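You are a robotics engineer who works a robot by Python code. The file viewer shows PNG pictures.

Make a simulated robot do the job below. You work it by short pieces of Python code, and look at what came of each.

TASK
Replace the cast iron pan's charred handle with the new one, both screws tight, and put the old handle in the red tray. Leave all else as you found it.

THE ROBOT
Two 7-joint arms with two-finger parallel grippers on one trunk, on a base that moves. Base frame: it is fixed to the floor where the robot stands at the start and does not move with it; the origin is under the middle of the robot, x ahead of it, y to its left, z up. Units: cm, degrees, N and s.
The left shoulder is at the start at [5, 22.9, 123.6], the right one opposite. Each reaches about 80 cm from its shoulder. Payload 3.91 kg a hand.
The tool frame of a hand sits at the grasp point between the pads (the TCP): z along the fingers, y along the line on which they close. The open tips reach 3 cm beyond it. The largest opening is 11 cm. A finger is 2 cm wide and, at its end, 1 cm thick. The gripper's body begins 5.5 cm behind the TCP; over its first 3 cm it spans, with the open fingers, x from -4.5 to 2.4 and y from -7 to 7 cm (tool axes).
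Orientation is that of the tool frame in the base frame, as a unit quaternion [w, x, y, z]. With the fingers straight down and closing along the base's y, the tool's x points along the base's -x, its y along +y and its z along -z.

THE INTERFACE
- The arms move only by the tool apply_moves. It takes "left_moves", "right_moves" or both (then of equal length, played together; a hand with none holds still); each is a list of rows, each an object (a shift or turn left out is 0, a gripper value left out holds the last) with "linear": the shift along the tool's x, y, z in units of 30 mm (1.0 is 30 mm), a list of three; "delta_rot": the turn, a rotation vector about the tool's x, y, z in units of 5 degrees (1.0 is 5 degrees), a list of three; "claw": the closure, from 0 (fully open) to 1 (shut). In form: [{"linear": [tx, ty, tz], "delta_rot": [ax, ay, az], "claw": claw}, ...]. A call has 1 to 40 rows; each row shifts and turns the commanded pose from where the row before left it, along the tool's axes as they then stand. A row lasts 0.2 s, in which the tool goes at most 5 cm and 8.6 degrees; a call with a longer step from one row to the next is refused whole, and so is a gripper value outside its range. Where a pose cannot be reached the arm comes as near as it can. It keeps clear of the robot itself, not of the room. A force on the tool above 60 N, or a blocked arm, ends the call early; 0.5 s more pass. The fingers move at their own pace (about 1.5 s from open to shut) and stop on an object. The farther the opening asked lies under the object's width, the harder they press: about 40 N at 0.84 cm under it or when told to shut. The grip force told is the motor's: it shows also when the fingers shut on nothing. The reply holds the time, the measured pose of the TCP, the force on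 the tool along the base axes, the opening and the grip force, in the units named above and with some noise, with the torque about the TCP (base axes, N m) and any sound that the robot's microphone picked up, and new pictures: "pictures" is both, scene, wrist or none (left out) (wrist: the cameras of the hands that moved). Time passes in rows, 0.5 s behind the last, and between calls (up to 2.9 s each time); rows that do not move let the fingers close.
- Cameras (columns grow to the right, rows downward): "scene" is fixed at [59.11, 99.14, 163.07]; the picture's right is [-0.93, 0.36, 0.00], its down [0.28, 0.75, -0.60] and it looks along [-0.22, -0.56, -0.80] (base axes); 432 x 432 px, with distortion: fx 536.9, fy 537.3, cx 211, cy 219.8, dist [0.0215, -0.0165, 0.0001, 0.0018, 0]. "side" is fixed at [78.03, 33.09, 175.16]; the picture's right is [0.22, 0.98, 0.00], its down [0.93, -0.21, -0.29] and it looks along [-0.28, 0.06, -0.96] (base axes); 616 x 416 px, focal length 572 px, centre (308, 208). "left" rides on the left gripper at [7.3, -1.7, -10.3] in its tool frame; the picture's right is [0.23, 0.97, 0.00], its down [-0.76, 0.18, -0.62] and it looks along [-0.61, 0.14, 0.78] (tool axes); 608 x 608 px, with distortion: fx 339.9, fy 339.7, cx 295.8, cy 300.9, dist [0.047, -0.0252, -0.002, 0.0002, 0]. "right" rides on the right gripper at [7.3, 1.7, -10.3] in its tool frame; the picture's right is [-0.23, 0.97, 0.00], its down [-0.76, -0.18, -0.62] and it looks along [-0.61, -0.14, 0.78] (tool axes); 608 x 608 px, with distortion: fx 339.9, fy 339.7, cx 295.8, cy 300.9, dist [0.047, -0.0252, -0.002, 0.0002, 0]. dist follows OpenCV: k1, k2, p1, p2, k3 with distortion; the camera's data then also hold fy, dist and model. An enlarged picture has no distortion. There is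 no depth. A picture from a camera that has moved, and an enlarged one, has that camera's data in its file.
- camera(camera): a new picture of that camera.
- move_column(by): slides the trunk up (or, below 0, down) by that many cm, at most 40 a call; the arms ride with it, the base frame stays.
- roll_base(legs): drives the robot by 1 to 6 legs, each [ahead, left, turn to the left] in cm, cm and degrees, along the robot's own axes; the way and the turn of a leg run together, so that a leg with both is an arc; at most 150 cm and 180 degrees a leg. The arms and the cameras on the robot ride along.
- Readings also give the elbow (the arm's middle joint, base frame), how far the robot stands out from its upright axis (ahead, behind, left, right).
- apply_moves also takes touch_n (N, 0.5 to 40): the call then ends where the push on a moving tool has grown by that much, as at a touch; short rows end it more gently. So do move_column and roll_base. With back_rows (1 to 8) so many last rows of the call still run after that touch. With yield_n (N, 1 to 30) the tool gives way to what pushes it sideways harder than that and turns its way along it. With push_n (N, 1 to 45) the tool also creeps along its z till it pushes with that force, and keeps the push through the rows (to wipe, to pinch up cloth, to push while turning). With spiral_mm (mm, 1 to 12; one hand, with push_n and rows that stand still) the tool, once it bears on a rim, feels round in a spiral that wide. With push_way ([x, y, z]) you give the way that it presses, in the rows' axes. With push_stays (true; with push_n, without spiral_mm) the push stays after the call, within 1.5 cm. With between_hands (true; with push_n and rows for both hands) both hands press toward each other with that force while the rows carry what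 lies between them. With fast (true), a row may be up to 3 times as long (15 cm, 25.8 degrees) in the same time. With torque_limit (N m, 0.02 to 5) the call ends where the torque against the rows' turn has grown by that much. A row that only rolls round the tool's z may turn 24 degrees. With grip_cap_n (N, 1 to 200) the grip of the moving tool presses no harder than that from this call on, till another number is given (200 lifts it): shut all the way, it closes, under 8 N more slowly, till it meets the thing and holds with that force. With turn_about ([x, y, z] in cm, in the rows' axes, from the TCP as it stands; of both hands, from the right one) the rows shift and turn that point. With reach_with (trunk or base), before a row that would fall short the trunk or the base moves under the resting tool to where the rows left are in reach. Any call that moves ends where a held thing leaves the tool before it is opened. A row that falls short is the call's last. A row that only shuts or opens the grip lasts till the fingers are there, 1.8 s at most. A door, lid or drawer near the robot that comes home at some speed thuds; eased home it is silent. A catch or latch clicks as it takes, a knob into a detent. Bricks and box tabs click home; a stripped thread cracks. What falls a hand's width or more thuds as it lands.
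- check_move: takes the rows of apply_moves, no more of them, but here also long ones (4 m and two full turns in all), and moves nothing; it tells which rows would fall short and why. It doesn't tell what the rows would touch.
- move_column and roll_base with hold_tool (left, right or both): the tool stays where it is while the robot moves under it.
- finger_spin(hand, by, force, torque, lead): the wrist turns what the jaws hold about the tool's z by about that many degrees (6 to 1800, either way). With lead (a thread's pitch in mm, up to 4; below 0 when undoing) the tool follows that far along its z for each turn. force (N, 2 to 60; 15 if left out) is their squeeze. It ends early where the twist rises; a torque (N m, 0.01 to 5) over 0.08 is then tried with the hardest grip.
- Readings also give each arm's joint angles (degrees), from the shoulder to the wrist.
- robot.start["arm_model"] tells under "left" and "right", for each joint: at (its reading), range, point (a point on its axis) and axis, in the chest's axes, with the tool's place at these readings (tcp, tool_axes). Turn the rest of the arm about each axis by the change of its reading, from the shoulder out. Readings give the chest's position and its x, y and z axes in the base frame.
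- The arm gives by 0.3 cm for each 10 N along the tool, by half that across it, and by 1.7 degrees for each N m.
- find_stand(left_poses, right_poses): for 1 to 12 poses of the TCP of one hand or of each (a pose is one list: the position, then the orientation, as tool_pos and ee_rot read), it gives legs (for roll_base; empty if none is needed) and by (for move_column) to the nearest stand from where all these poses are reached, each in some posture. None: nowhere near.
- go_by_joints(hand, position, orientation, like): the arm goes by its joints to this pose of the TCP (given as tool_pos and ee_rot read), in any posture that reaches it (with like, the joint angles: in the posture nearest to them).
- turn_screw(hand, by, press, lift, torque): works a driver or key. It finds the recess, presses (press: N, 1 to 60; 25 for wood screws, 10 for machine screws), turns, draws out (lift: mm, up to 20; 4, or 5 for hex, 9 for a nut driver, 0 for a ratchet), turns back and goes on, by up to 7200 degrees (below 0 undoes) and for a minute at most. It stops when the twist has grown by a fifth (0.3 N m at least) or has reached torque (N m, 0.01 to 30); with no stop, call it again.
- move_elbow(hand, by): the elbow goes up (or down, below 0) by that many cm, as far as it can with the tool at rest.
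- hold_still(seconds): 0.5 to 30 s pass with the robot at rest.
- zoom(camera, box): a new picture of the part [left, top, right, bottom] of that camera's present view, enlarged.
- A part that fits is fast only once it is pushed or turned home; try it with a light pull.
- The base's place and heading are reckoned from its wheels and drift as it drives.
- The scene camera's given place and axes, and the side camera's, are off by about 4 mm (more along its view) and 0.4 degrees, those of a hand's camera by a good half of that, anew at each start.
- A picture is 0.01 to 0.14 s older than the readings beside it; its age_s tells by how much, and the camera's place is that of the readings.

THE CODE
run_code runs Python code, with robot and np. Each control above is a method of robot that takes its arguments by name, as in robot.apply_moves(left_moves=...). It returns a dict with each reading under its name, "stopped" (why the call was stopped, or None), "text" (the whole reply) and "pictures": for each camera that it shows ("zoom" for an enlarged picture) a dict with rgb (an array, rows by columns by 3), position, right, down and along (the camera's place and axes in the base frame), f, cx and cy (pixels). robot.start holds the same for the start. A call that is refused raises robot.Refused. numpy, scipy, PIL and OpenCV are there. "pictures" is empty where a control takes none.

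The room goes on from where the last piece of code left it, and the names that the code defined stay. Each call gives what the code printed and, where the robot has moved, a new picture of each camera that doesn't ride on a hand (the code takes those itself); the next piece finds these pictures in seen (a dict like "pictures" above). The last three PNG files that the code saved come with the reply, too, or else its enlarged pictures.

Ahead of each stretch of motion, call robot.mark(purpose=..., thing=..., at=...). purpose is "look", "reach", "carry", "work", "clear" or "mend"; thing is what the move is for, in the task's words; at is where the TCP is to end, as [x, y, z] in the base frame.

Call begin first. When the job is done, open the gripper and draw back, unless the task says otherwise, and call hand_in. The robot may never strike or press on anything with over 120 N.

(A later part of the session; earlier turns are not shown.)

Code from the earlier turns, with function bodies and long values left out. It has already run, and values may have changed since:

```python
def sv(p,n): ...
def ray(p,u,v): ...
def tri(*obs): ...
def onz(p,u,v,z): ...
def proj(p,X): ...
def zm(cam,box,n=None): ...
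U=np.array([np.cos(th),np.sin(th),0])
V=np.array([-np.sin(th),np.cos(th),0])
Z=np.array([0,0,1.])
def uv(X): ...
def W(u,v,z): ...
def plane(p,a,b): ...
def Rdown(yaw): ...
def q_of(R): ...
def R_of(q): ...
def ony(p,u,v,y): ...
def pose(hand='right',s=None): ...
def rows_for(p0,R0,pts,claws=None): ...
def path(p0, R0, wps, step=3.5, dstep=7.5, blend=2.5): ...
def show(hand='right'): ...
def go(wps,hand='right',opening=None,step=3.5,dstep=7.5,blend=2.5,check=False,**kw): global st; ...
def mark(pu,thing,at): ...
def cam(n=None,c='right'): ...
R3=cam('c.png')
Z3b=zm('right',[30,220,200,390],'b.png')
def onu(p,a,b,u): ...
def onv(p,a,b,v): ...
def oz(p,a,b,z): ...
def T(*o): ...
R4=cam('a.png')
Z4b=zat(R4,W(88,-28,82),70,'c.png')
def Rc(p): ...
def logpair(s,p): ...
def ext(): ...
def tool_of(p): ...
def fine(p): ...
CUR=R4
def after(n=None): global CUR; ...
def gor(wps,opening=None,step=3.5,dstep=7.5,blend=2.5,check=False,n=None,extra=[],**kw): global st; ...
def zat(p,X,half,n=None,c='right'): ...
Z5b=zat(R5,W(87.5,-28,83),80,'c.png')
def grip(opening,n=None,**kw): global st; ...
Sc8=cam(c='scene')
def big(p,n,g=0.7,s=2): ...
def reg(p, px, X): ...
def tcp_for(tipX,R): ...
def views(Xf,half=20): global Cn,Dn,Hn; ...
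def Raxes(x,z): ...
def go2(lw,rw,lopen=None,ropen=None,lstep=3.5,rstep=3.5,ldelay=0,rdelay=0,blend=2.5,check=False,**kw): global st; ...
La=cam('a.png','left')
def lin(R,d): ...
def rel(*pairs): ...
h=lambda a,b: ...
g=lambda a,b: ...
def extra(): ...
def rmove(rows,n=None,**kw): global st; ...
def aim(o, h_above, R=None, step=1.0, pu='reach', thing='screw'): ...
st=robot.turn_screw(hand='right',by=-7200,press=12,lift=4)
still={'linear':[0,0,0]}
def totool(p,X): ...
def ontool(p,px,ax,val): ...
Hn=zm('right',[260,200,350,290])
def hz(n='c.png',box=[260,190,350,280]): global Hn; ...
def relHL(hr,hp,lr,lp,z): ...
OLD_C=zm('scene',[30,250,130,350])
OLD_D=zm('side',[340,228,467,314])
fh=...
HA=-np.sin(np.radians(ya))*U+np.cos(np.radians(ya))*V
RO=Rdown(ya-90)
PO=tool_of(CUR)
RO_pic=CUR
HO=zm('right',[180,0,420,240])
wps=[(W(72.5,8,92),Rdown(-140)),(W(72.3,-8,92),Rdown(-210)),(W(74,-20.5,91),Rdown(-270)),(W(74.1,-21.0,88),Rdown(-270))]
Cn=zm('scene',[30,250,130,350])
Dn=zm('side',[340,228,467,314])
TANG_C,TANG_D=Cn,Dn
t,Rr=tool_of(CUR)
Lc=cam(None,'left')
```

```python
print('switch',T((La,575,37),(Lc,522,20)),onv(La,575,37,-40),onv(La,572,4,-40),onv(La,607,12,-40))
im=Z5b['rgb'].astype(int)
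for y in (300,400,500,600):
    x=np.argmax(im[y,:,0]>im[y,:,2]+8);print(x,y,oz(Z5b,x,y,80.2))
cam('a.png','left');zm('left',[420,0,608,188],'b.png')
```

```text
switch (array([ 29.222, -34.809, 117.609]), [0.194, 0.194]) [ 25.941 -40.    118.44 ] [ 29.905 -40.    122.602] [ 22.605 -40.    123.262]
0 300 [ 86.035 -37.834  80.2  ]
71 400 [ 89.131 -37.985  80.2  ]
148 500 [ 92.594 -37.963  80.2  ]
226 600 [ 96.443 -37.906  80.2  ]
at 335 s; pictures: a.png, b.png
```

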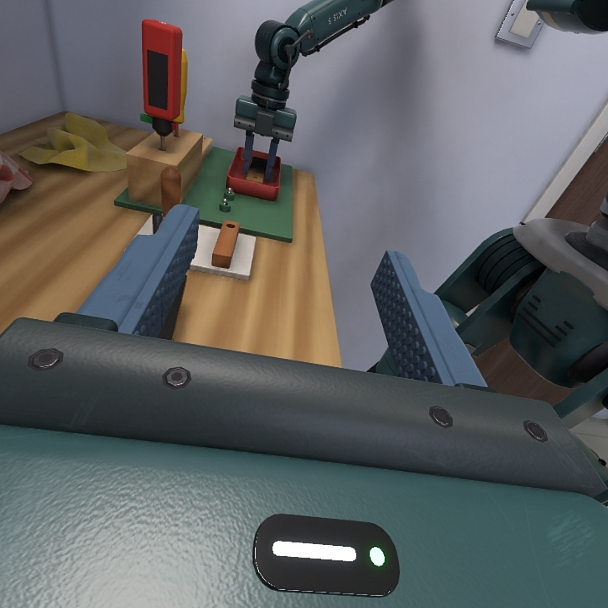

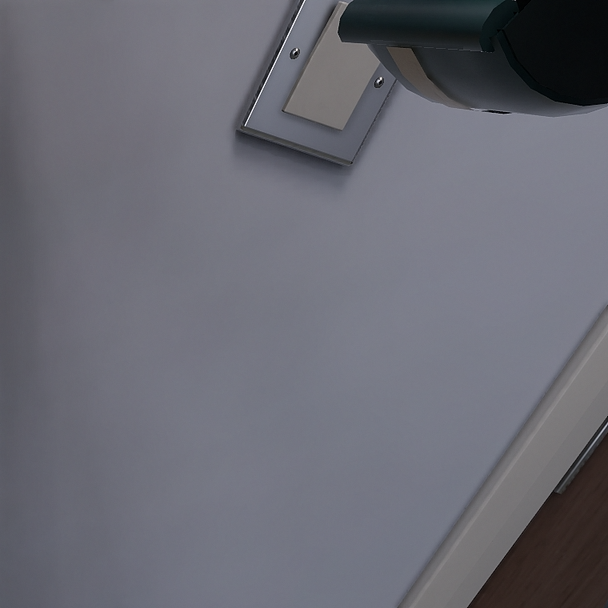

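```python
t,Rr=tool_of(CUR);RN=Rdown(-270)
wps=[(t+Z*4.3+U*0.3+V*0.3,RN),(W(81,-23.5,89.7),RN),(W(87.15,-26.8,89.3),RN),(W(87.15,-26.8,87.6),RN)]
gor(wps+[(W(87.15,-26.8,84.8),RN)],check=True,blend=1.2)
mark('clear','charred handle',t+Z*4.3)
grip(5.0)
mark('reach','new handle',W(87.15,-26.8,84.85))
gor(wps,blend=1.2,step=2.5,n='a.png')
HN1=zm('right',[180,30,400,250]);big(HN1,'b.png',0.8,1.5);HN2=zm('right',[200,150,420,370]);big(HN2,'c.png',0.8,1.5)
```

```text
7 every row is in reach
t 335.4 stop None | uvz [ 73.982 -20.755  85.05 ] yaw 89.8 lean [0. 0.] F [ 0.3 -1.   1. ] M [0.01, 0.0, 0.01] open 5.02 grip 0.0 J [61.9, 84.6, -96.8, 98.5, -99.0, 56.1, 122.5] elb [ 52. -32. 121.]
fine [ 74.123 -20.7    85.224] yaw 89.86 lean [ 0.09 -0.16]
t 337.5 stop None | uvz [ 87.186 -26.835  87.39 ] yaw 89.9 lean [-0.06  0.1 ] F [ 0.2 -0.6  0.4] M [0.04, 0.01, 0.01] open 5.02 grip 0.0 J [65.3, 67.3, -88.1, 57.5, -86.6, 67.4, 95.0] elb [ 59. -27. 118.]
fine [ 87.242 -26.874  87.478] yaw 89.92 lean [-0.13 -0.06]
at 338 s; pictures: scene, side, a.png, b.png, c.png
```

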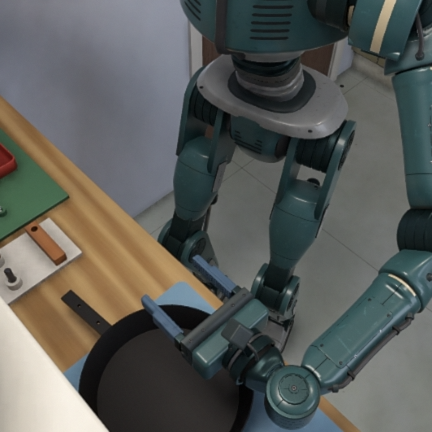

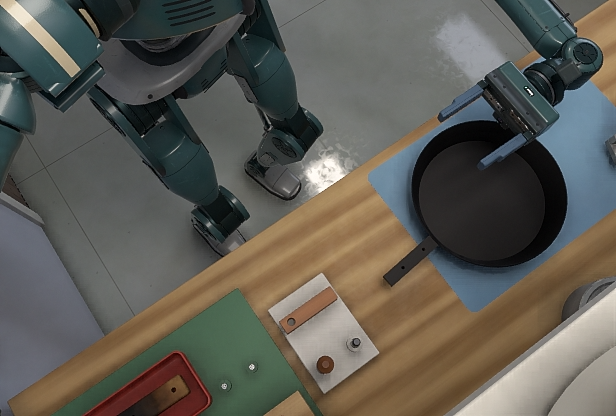

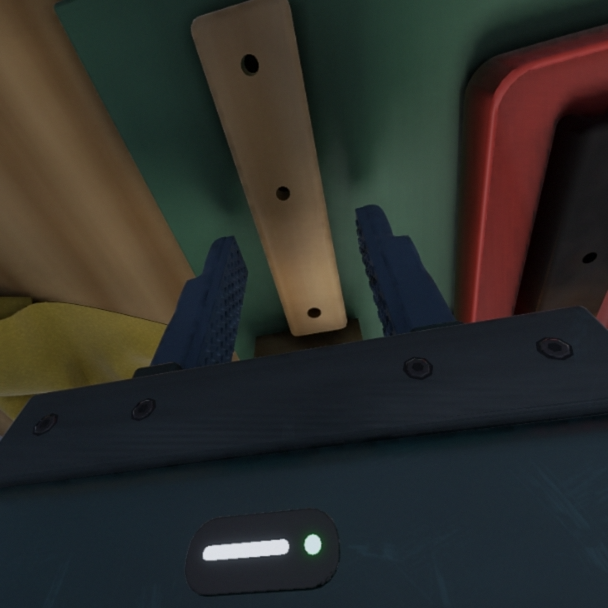

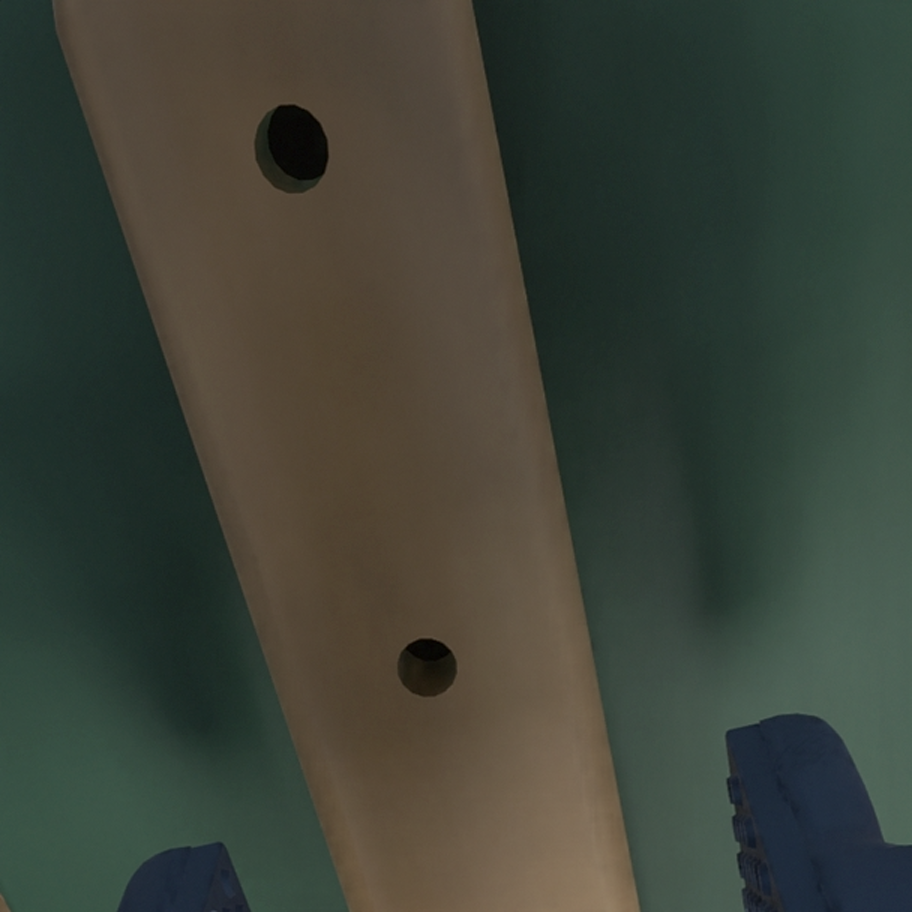

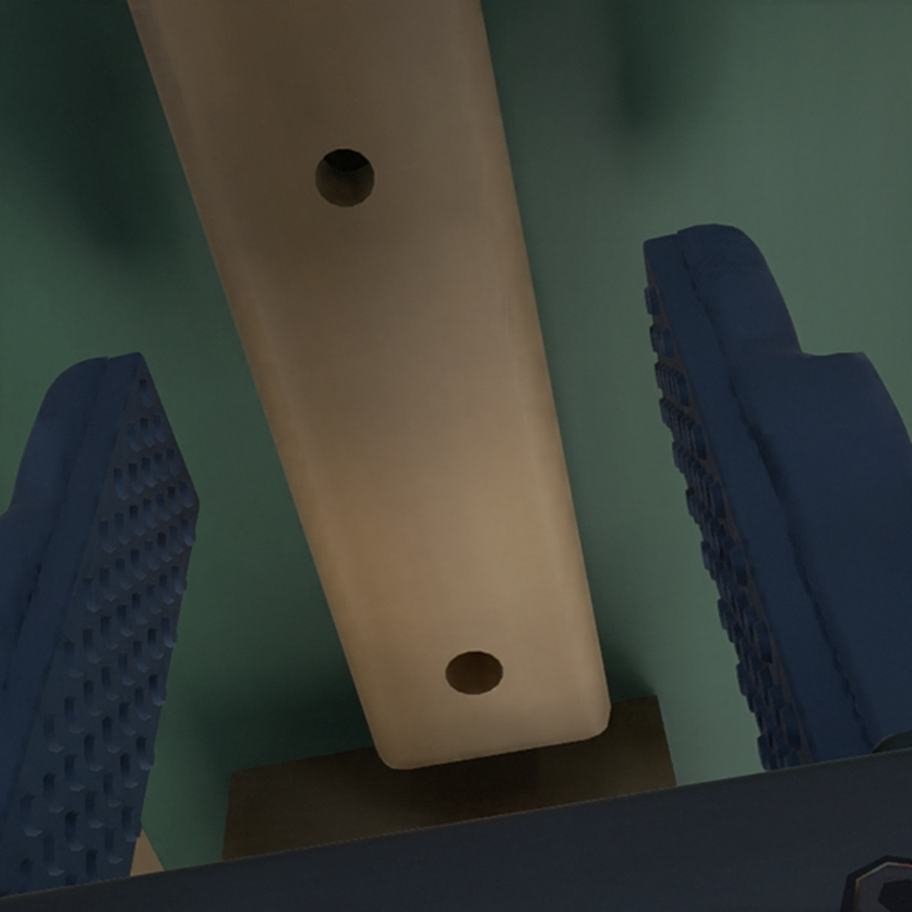

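```python
from scipy.optimize import brentq
def fit_dz(a,b,L): return brentq(lambda dz: np.linalg.norm(ontool(*a,2,dz)-ontool(*b,2,dz))-L,-3,10)
a,b,c=(HN1,g(291.5,149)),(HN1,g(427,667)),(HN2,g(474,672.5))
dz=fit_dz(a,c,11.666);qn=[ontool(*x,2,dz) for x in (a,b,c)];print(dz,qn)
a0,b0=(RO_pic,(251.5,82.5)),(RO_pic,(289.5,226.5));dz0=fit_dz(a0,b0,4.657);qo=[ontool(*x,2,1.5) for x in (a0,b0)];print(dz0,qo)
t,Rr=tool_of(CUR)
d=Rr.apply([qn[1][0]-qo[1][0],np.interp(0,[qn[2][0],qn[1][0]],[qn[2][1],qn[1][1]])-0.125,0]);dn=dz-1.5;print(uv(d),dn)
assert np.linalg.norm(d)<0.8 and 2.2<dn<3.2
mark('reach','new handle',t+d-Z*dn)
rmove([lin(Rr,d-Z*dn*0.4),lin(Rr,-Z*dn*0.35),lin(Rr,-Z*dn*0.25),still,{'claw':1.0}],grip_cap_n=40,n='a.png');PN=tool_of(CUR)
HNg=zm('right',[180,0,420,240]);big(HNg,'b.png',0.8,1.5);big(HO,'c.png',0.5,1.5)
```

```text
4.201413293908521 [array([ 6.584, -0.122,  4.201]), array([ 1.949, -0.124,  4.201]), array([-5.082, -0.132,  4.201])]
1.487129315110141 [array([6.314, 0.133, 1.5  ]), array([1.652, 0.129, 1.5  ])]
[ 0.251 -0.297 -0.   ] 2.701413293908521
['t: 339.2', "right joints allow a turn about the tool's z of: [80.0, -260.0]"]
t 339.2 stop None | uvz [ 87.31  -27.089  84.68 ] yaw 89.8 lean [0. 0.] F [ 0.2 -0.4  0.7] M [-0.07, 0.0, -0.01] open 3.36 grip 39.8 J [62.1, 64.1, -88.0, 52.1, -85.1, 64.3, 92.3] elb [ 60. -26. 116.]
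fine [ 87.369 -27.15   84.594] yaw 89.88 lean [ 0.03 -0.07]
at 339 s; pictures: scene, side, a.png, b.png, c.png
```

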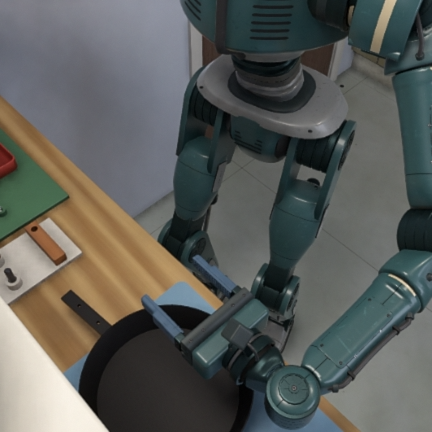

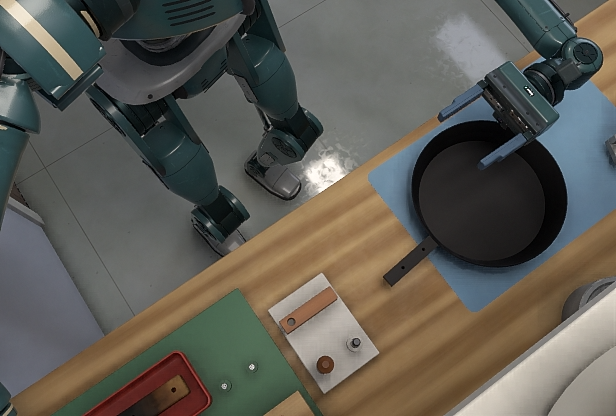

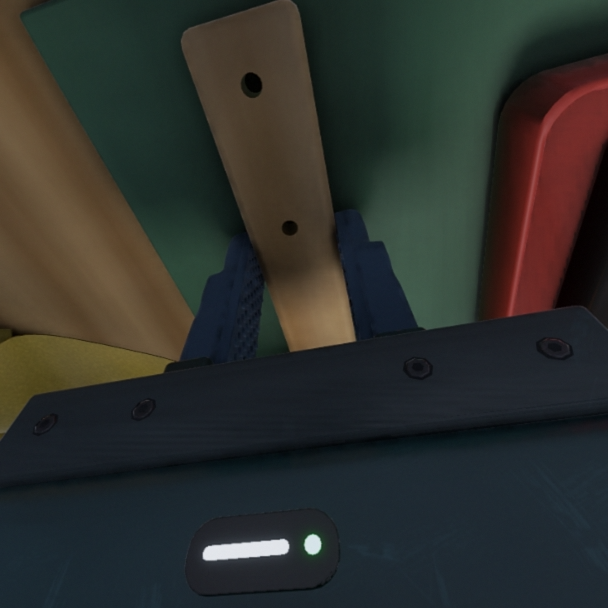

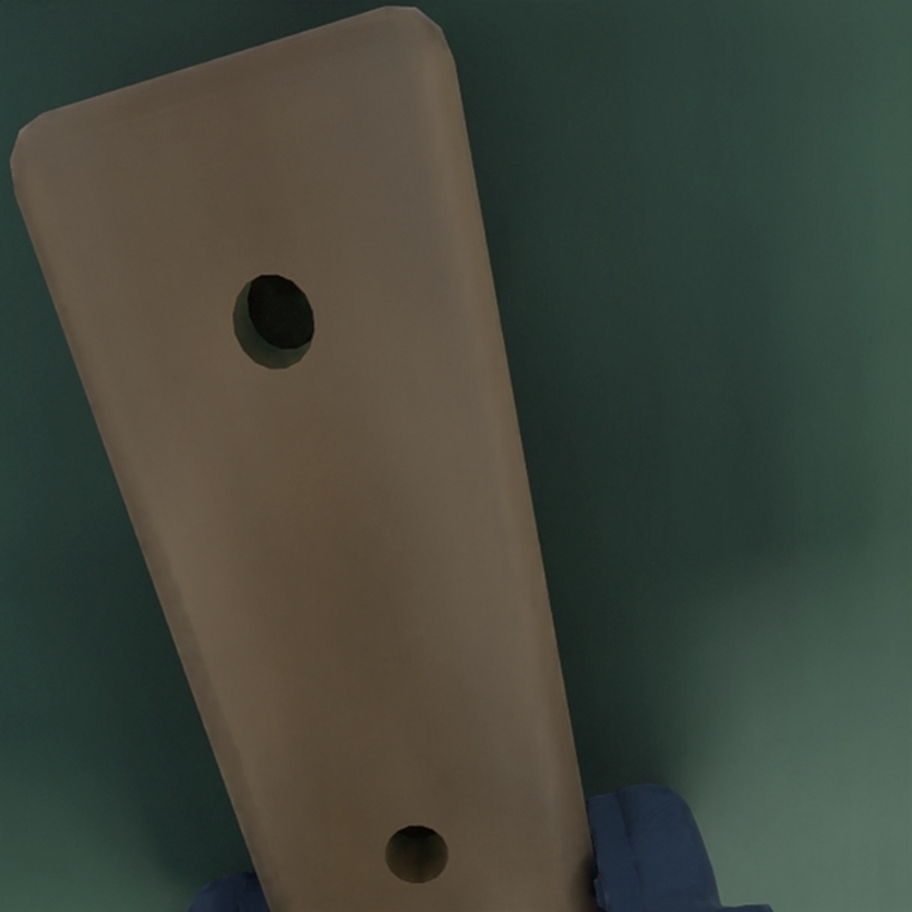

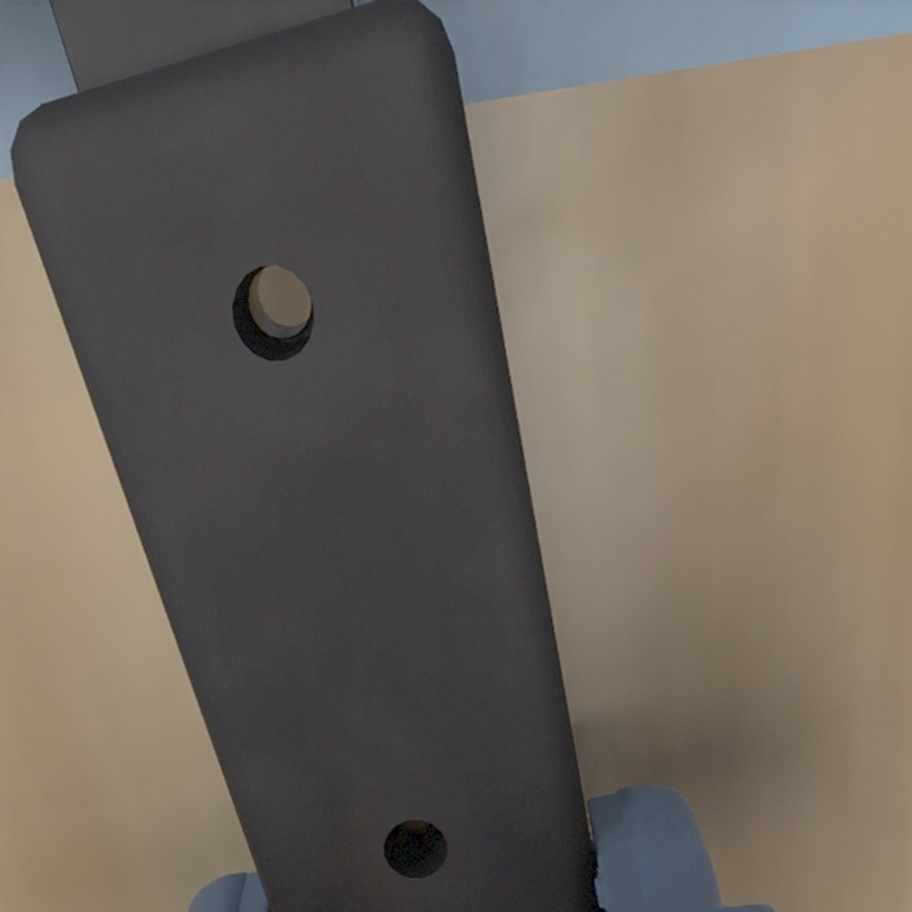

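```python
t,Rr=PN
tg=PO[0]+Z*1.5-HA*0.15
wps=[(t+Z*5.5,RN),(W(81,-25,90.7),RN),(W(76,-14,91),Rdown(-250)),(W(72.5,0,91),Rdown(-205)),(W(74,13,91),Rdown(-135)),(tg+Z*2.2,RO),(tg,RO)]
gor(wps,check=True,blend=1.3,dstep=8.3)
mark('carry','new handle',PO[0])
gor(wps,blend=1.3,dstep=8.3)
def hviews():
    global Hn,Cn,Dn
    Hn=zm('right',[180,0,320,140]);big(Hn,'c.png',0.55,1.5)
    Cn=zat(Sc8,W(78.7,28.5,85),22,None,'scene');big(Cn,'a.png',0.6)
    Dn=zm('side',[340,228,467,314]);big(Dn,'b.png')
hviews()
```

```text
28 every row is in reach
t 345.3 stop None | uvz [79.152 23.274 88.8  ] yaw -83.6 lean [0.09 0.07] F [-0.9  0.  -1.5] M [-0.02, 0.0, -0.03] open 3.36 grip 40.4 J [75.8, 19.5, -98.1, 77.4, -100.8, 74.7, -20.8] elb [ 70.  -4. 116.]
fine [79.225 23.292 88.797] yaw -83.49 lean [0.17 0.09]
at 345 s; pictures: scene, side, c.png, a.png, b.png
```

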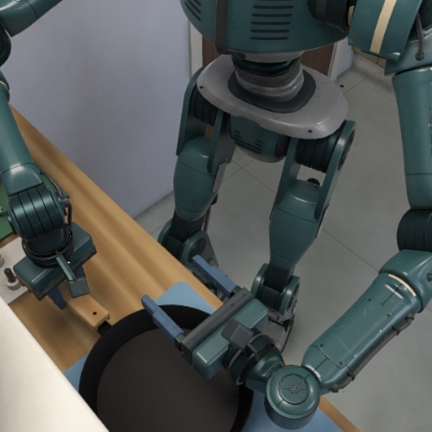

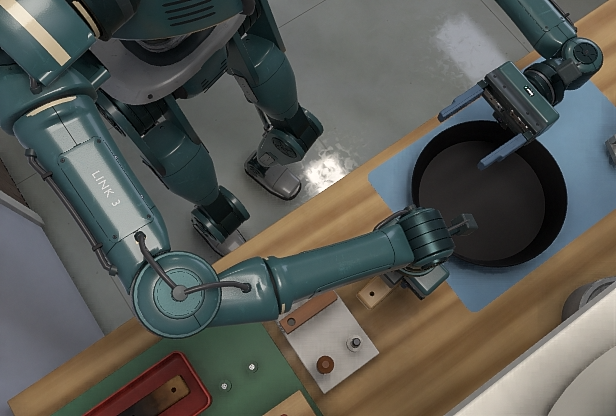

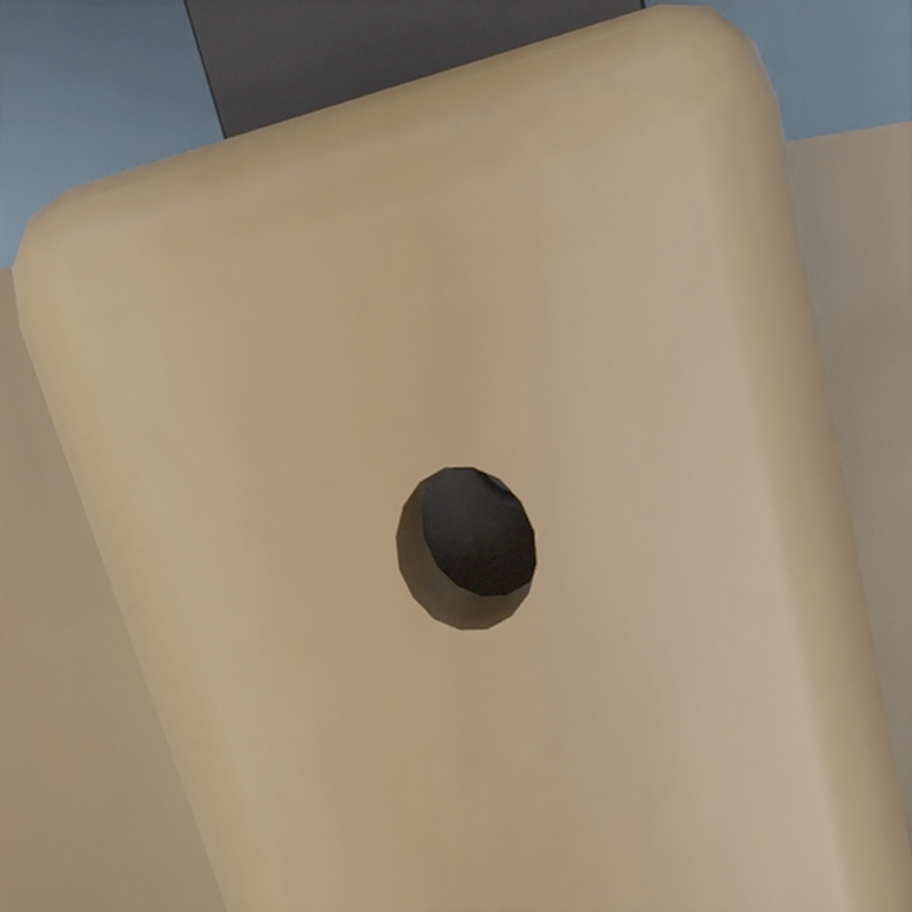

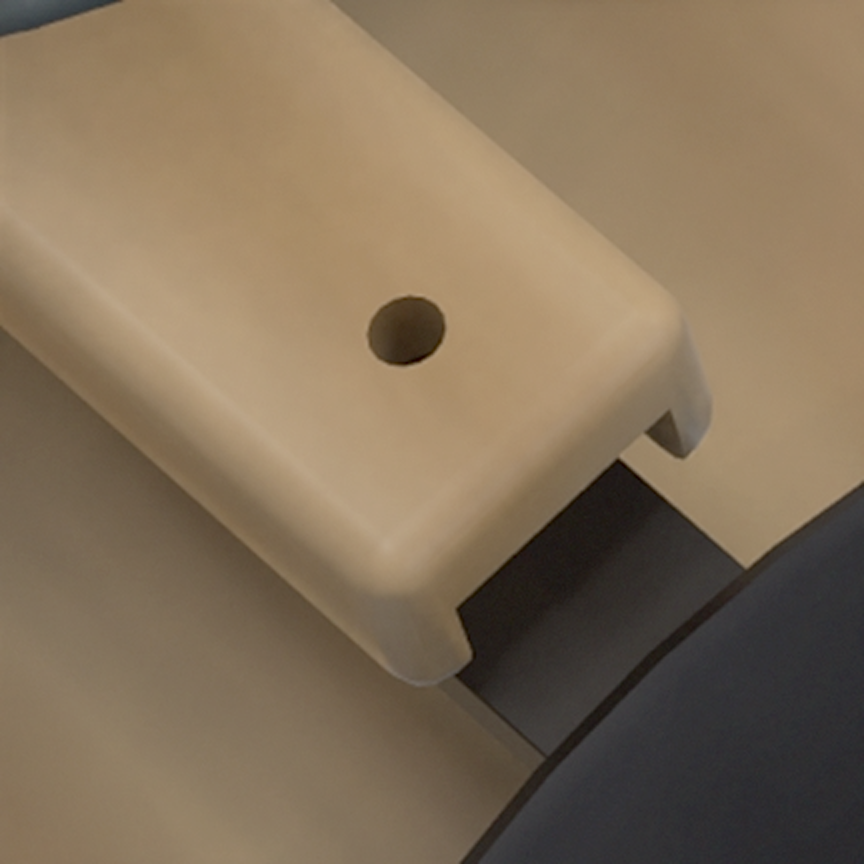

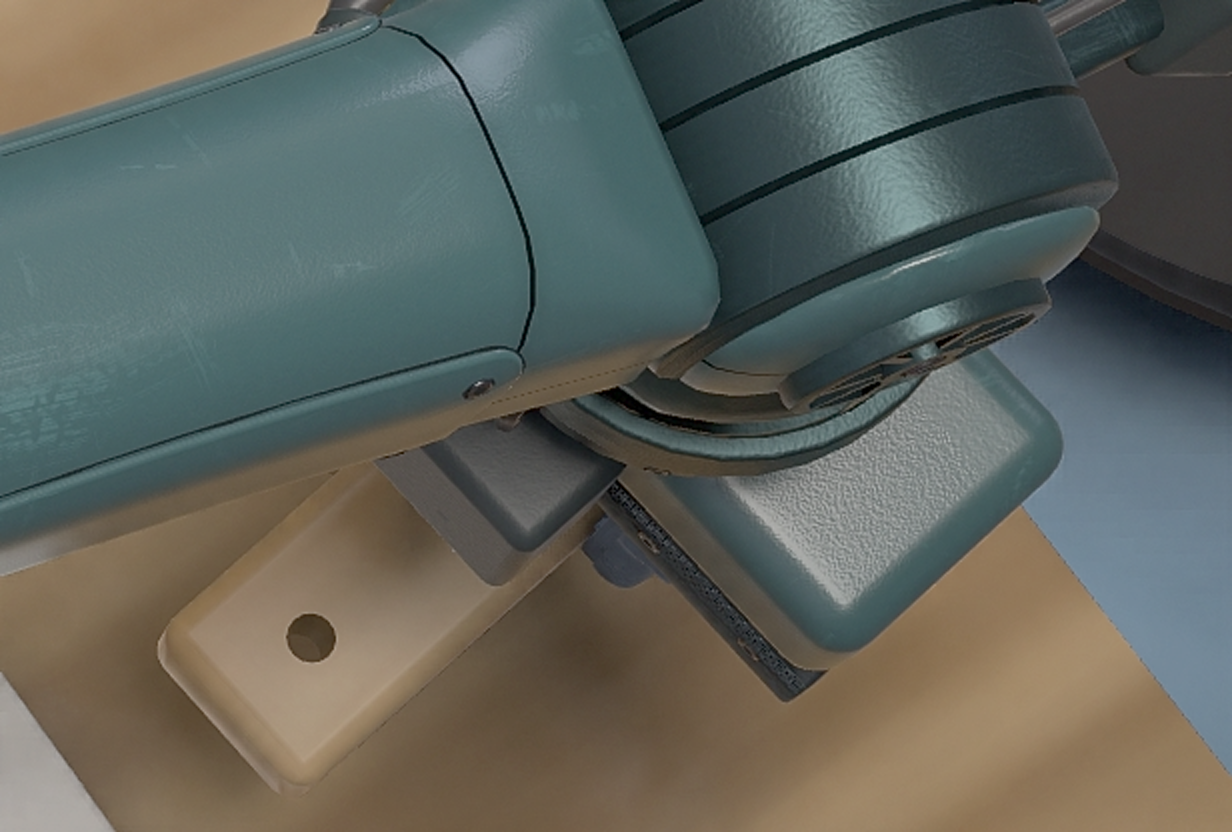

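```python
HB=np.cross(HA,Z)
def hoff(c1,d3,dzs):
    for dzz in dzs:
        a=onz(Cn,*h(*c1),fh[0][2]+dzz)-onz(OLD_C,*h(578,600),fh[0][2]);b=onz(Dn,*h(*d3),fh[2][2]+dzz)-onz(OLD_D,*h(310,649),fh[2][2])
        print(dzz,'inner hole: along %.3f across %.3f | hang hole: along %.3f across %.3f'%(a@HA,a@HB,b@HA,b@HB))
hoff((406,330),(311,637),(1.5,1.6,1.7,1.8))
ft=[tri((TANG_C,*h(*a)),(TANG_D,*h(*b)))[0] for a,b in [((586.5,625),(809,207)),((423,479),(611,383))]];print([uv(x) for x in ft])
print('tang old',ontool(HO,g(77,90),2,2.5),ontool(HO,g(352,3),2,2.5))
print('tang now',ontool(Hn,g(224,135),2,4.15),ontool(Hn,g(643,3),2,4.15))
```

```text
1.5 inner hole: along -0.327 across -0.138 | hang hole: along -0.127 across -0.075
1.6 inner hole: along -0.275 across -0.114 | hang hole: along -0.146 across -0.071
1.7 inner hole: along -0.223 across -0.091 | hang hole: along -0.164 across -0.067
1.8 inner hole: along -0.172 across -0.068 | hang hole: along -0.182 across -0.063
[array([78.545, 28.753, 83.975]), array([79.039, 24.162, 84.026])]
tang old [ 7.968 -1.028  2.5  ] [7.975 1.174 2.5  ]
tang now [ 7.993 -0.883  4.15 ] [8.    1.299 4.15 ]
at 345 s; pictures: none, as the robot has not moved
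```

```python
t,Rr=tool_of(CUR)
mark('carry','new handle',PO[0])
rmove([lin(Rr,HB*0.06-Z*0.3),lin(Rr,-Z*0.3)]+[lin(Rr,-Z*0.14)]*12,touch_n=3.5)
hviews()
```

```text
['t: 348.4', "right joints allow a turn about the tool's z of: [200.0, -150.0]", "stopped in row 13 (right hand): the force on the tool changed by as much as was asked; the commanded pose now lies on the row's line, as far along as the tool got"]
t 348.4 stop stopped in row 13 (right hand): the force on the tool changed by as much as was asked; the commanded pose now lies on the row's line, as far along as the tool got | uvz [79.182 23.402 86.95 ] yaw -83.6 lean [ 0.16 -0.02] F [-0.2  0.2  0.5] M [0.0, 0.01, 0.02] open 3.36 grip 39.7 J [74.1, 18.6, -98.7, 75.1, -101.6, 73.0, -21.6] elb [ 70.  -4. 115.]
fine [79.273 23.256 86.956] yaw -83.56 lean [ 0.16 -0.05]
at 348 s; pictures: scene, side, c.png, a.png, b.png
```

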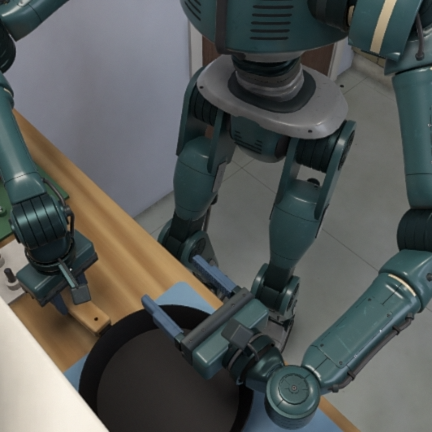

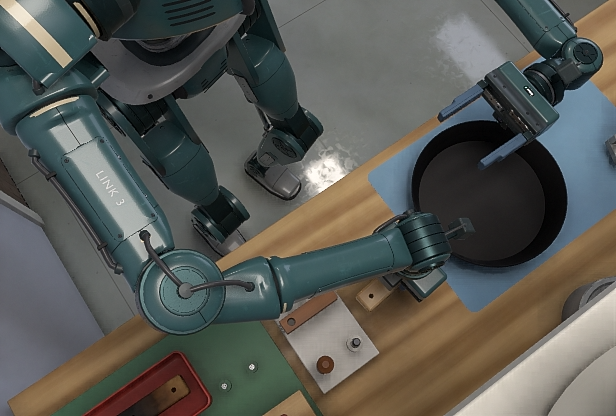

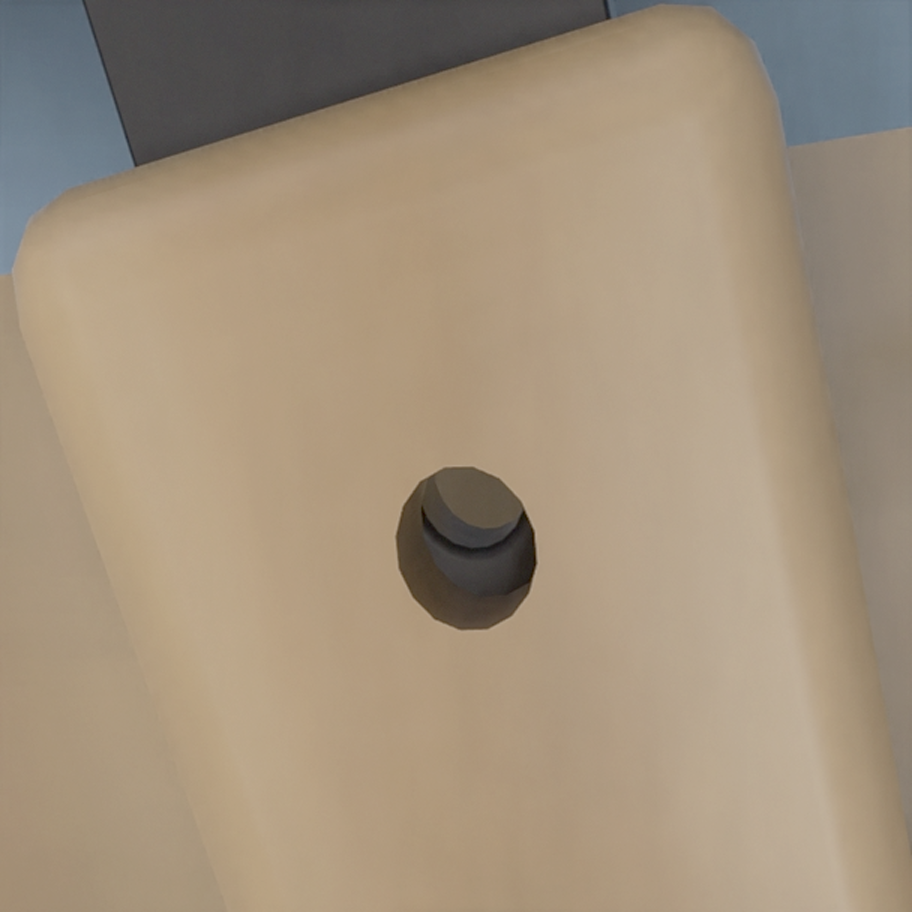

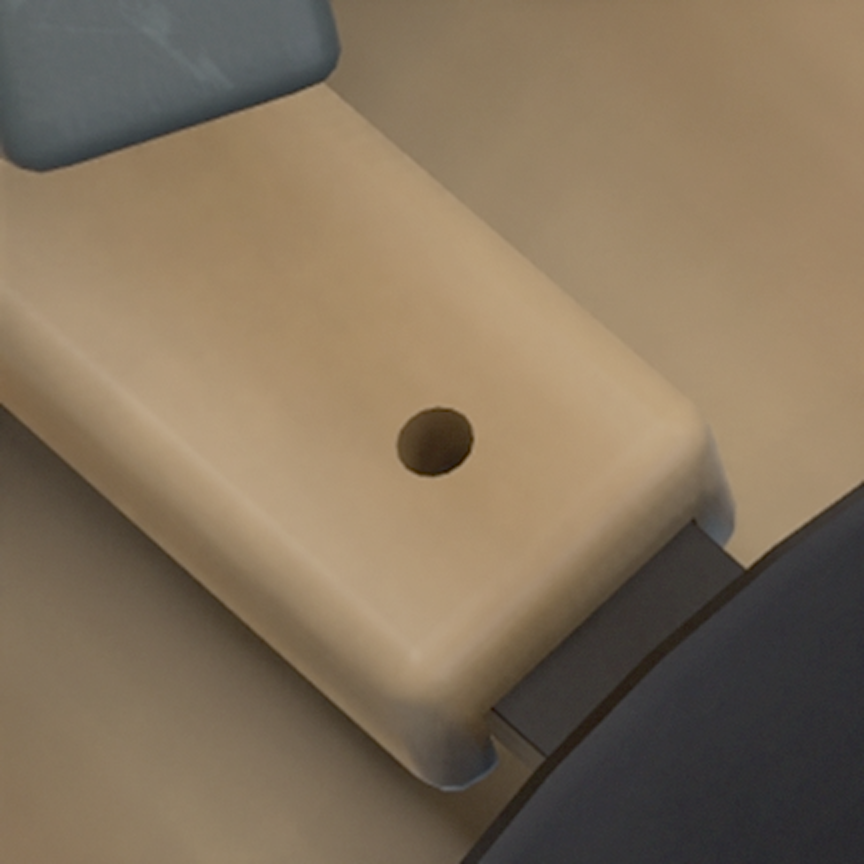

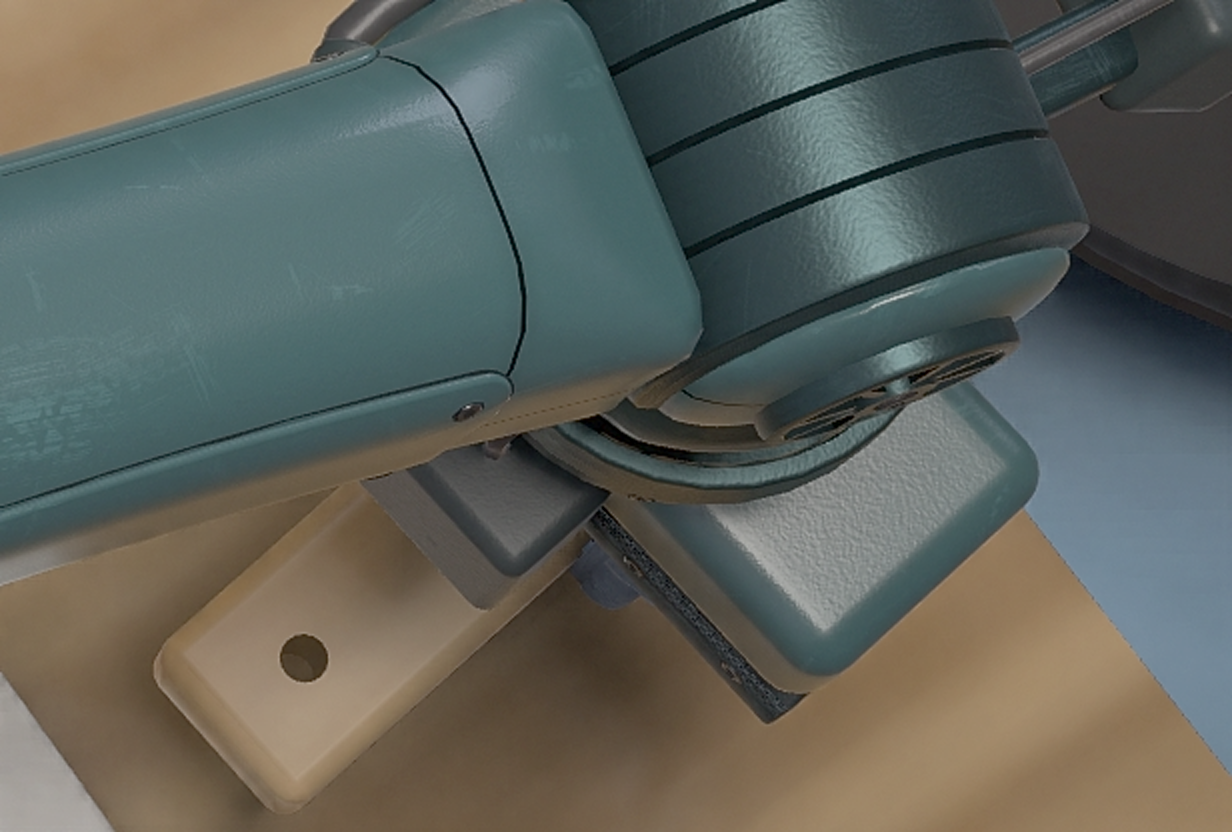

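```python
hoff((435,441),(304,657),(0.0,))
mark('work','new handle',PO[0])
rmove([lin(Rr,HA*0.055)]*4,touch_n=4)
hviews()
```

```text
0.0 inner hole: along -0.171 across 0.033 | hang hole: along -0.162 across 0.031
['t: 349.4', "right joints allow a turn about the tool's z of: [200.0, -150.0]"]
t 349.4 stop None | uvz [79.312 23.457 86.96 ] yaw -83.6 lean [ 0.16 -0.02] F [ 0.5 -0.7  0.7] M [0.02, 0.01, 0.02] open 3.36 grip 39.6 J [74.1, 18.3, -98.7, 74.8, -101.6, 73.1, -21.6] elb [ 70.  -4. 115.]
fine [79.201 23.553 86.926] yaw -83.52 lean [0.08 0.26]
at 349 s; pictures: scene, side, c.png, a.png, b.png
```

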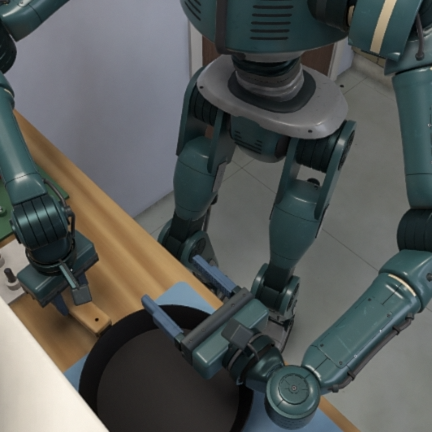

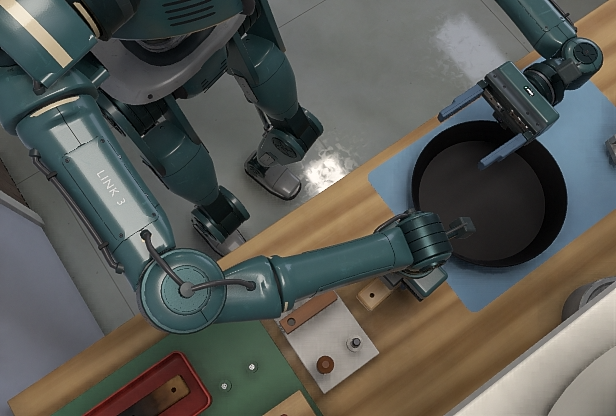

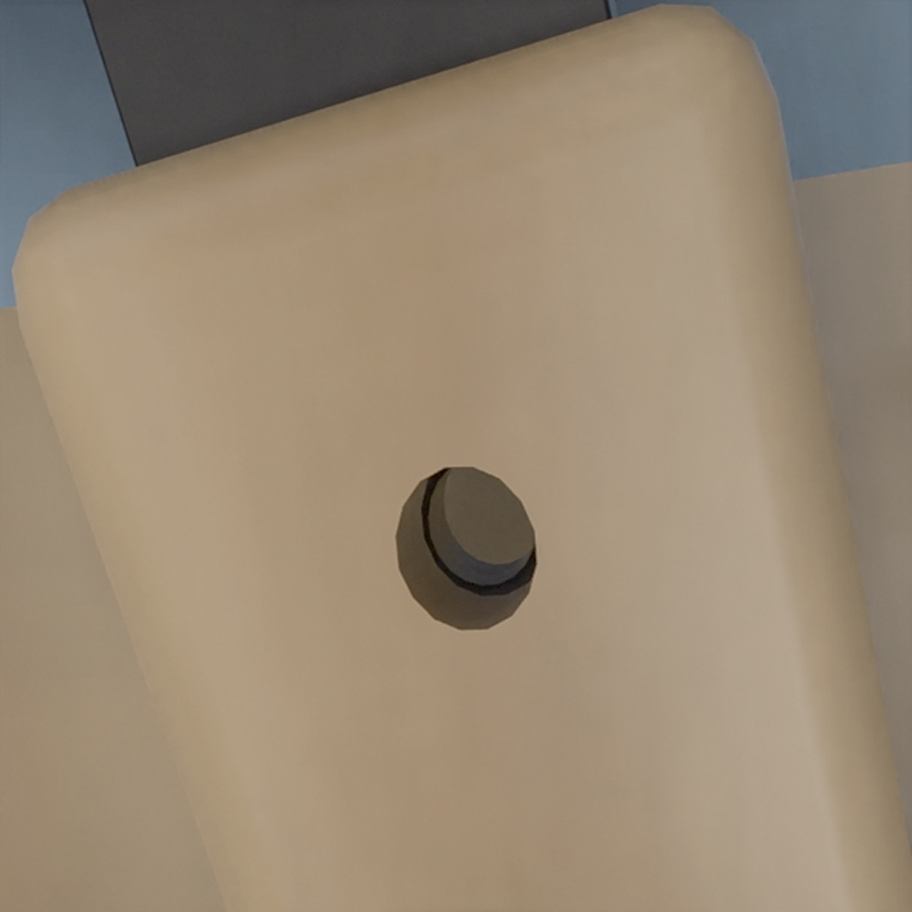

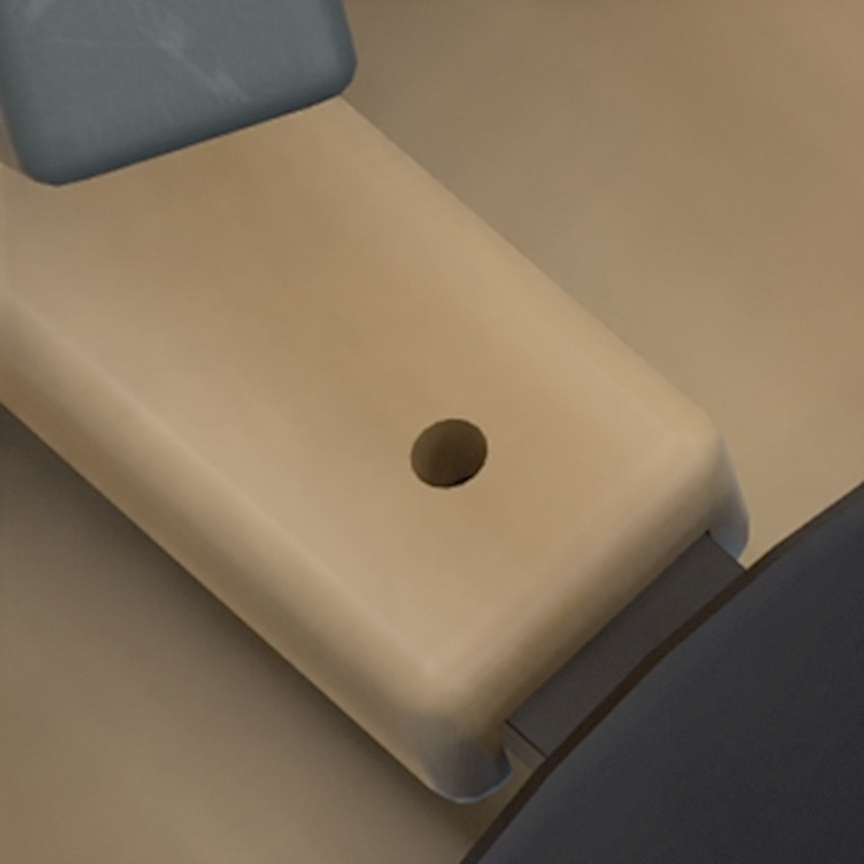

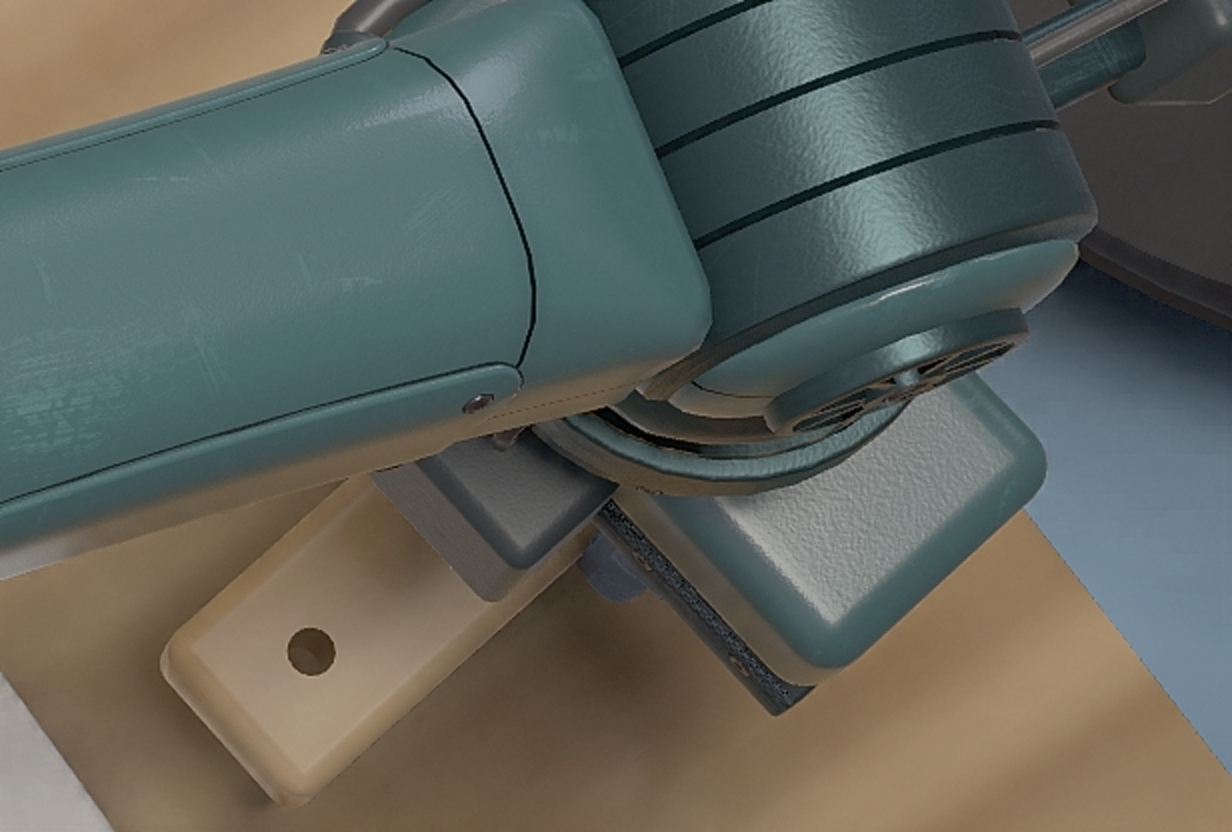

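```python
hoff((449,453),(311,651),(0.0,))
t,Rr=tool_of(CUR)
mark('clear','new handle',t+Z*4.5)
rmove([{'claw':1-4.8/11},lin(Rr,Z*0.8),lin(Rr,Z*1.4),lin(Rr,Z*1.8)])
R0=Rdown(0.4);tg=W(77.85,-3.68,86.6)
mark('reach','screw',W(77.85,-3.68,85.4))
gor([(W(78.5,18,92),Rdown(-70)),(W(77.9,2,91.5),Rdown(-8)),(tg+Z*2,R0),(tg,R0)],blend=1.5,opening=1.9,dstep=8.3);hz()
Lc=cam(None,'left');Ln=zat(Lc,W(78.2,-4.7,82.5),25,None,'left');big(Ln,'a.png',0.7,1.5)
Dn=zm('side',[340,228,467,314]);big(Dn,'b.png');Cn=zm('scene',[30,250,130,350]);NEW_C,NEW_D=Cn,Dn
```

```text
0.0 inner hole: along -0.003 across 0.031 | hang hole: along -0.010 across 0.035
['t: 350.9', "right joints allow a turn about the tool's z of: [190.0, -150.0]"]
t 350.9 stop None | uvz [79.276 23.58  90.96 ] yaw -83.6 lean [0.18 0.14] F [0.1 0.3 0.8] M [-0.01, 0.02, -0.01] open 4.81 grip 0.1 J [77.8, 19.9, -96.9, 78.8, -99.5, 76.9, -20.3] elb [ 71.  -4. 117.]
fine [79.227 23.48  91.011] yaw -83.63 lean [0.18 0.13]
t 353.8 stop None | uvz [77.909 -3.856 86.56 ] yaw 0.5 lean [-0.34  0.06] F [-0.4 -0.2  0.1] M [-0.01, 0.0, -0.01] open 1.93 grip 0.2 J [75.8, 62.1, -105.7, 99.8, -102.1, 63.8, -123.6] elb [ 62. -25. 119.]
fine [77.932 -3.717 86.618] yaw 0.37 lean [-0.38  0.13]
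at 354 s; pictures: scene, side, c.png, a.png, b.png
```

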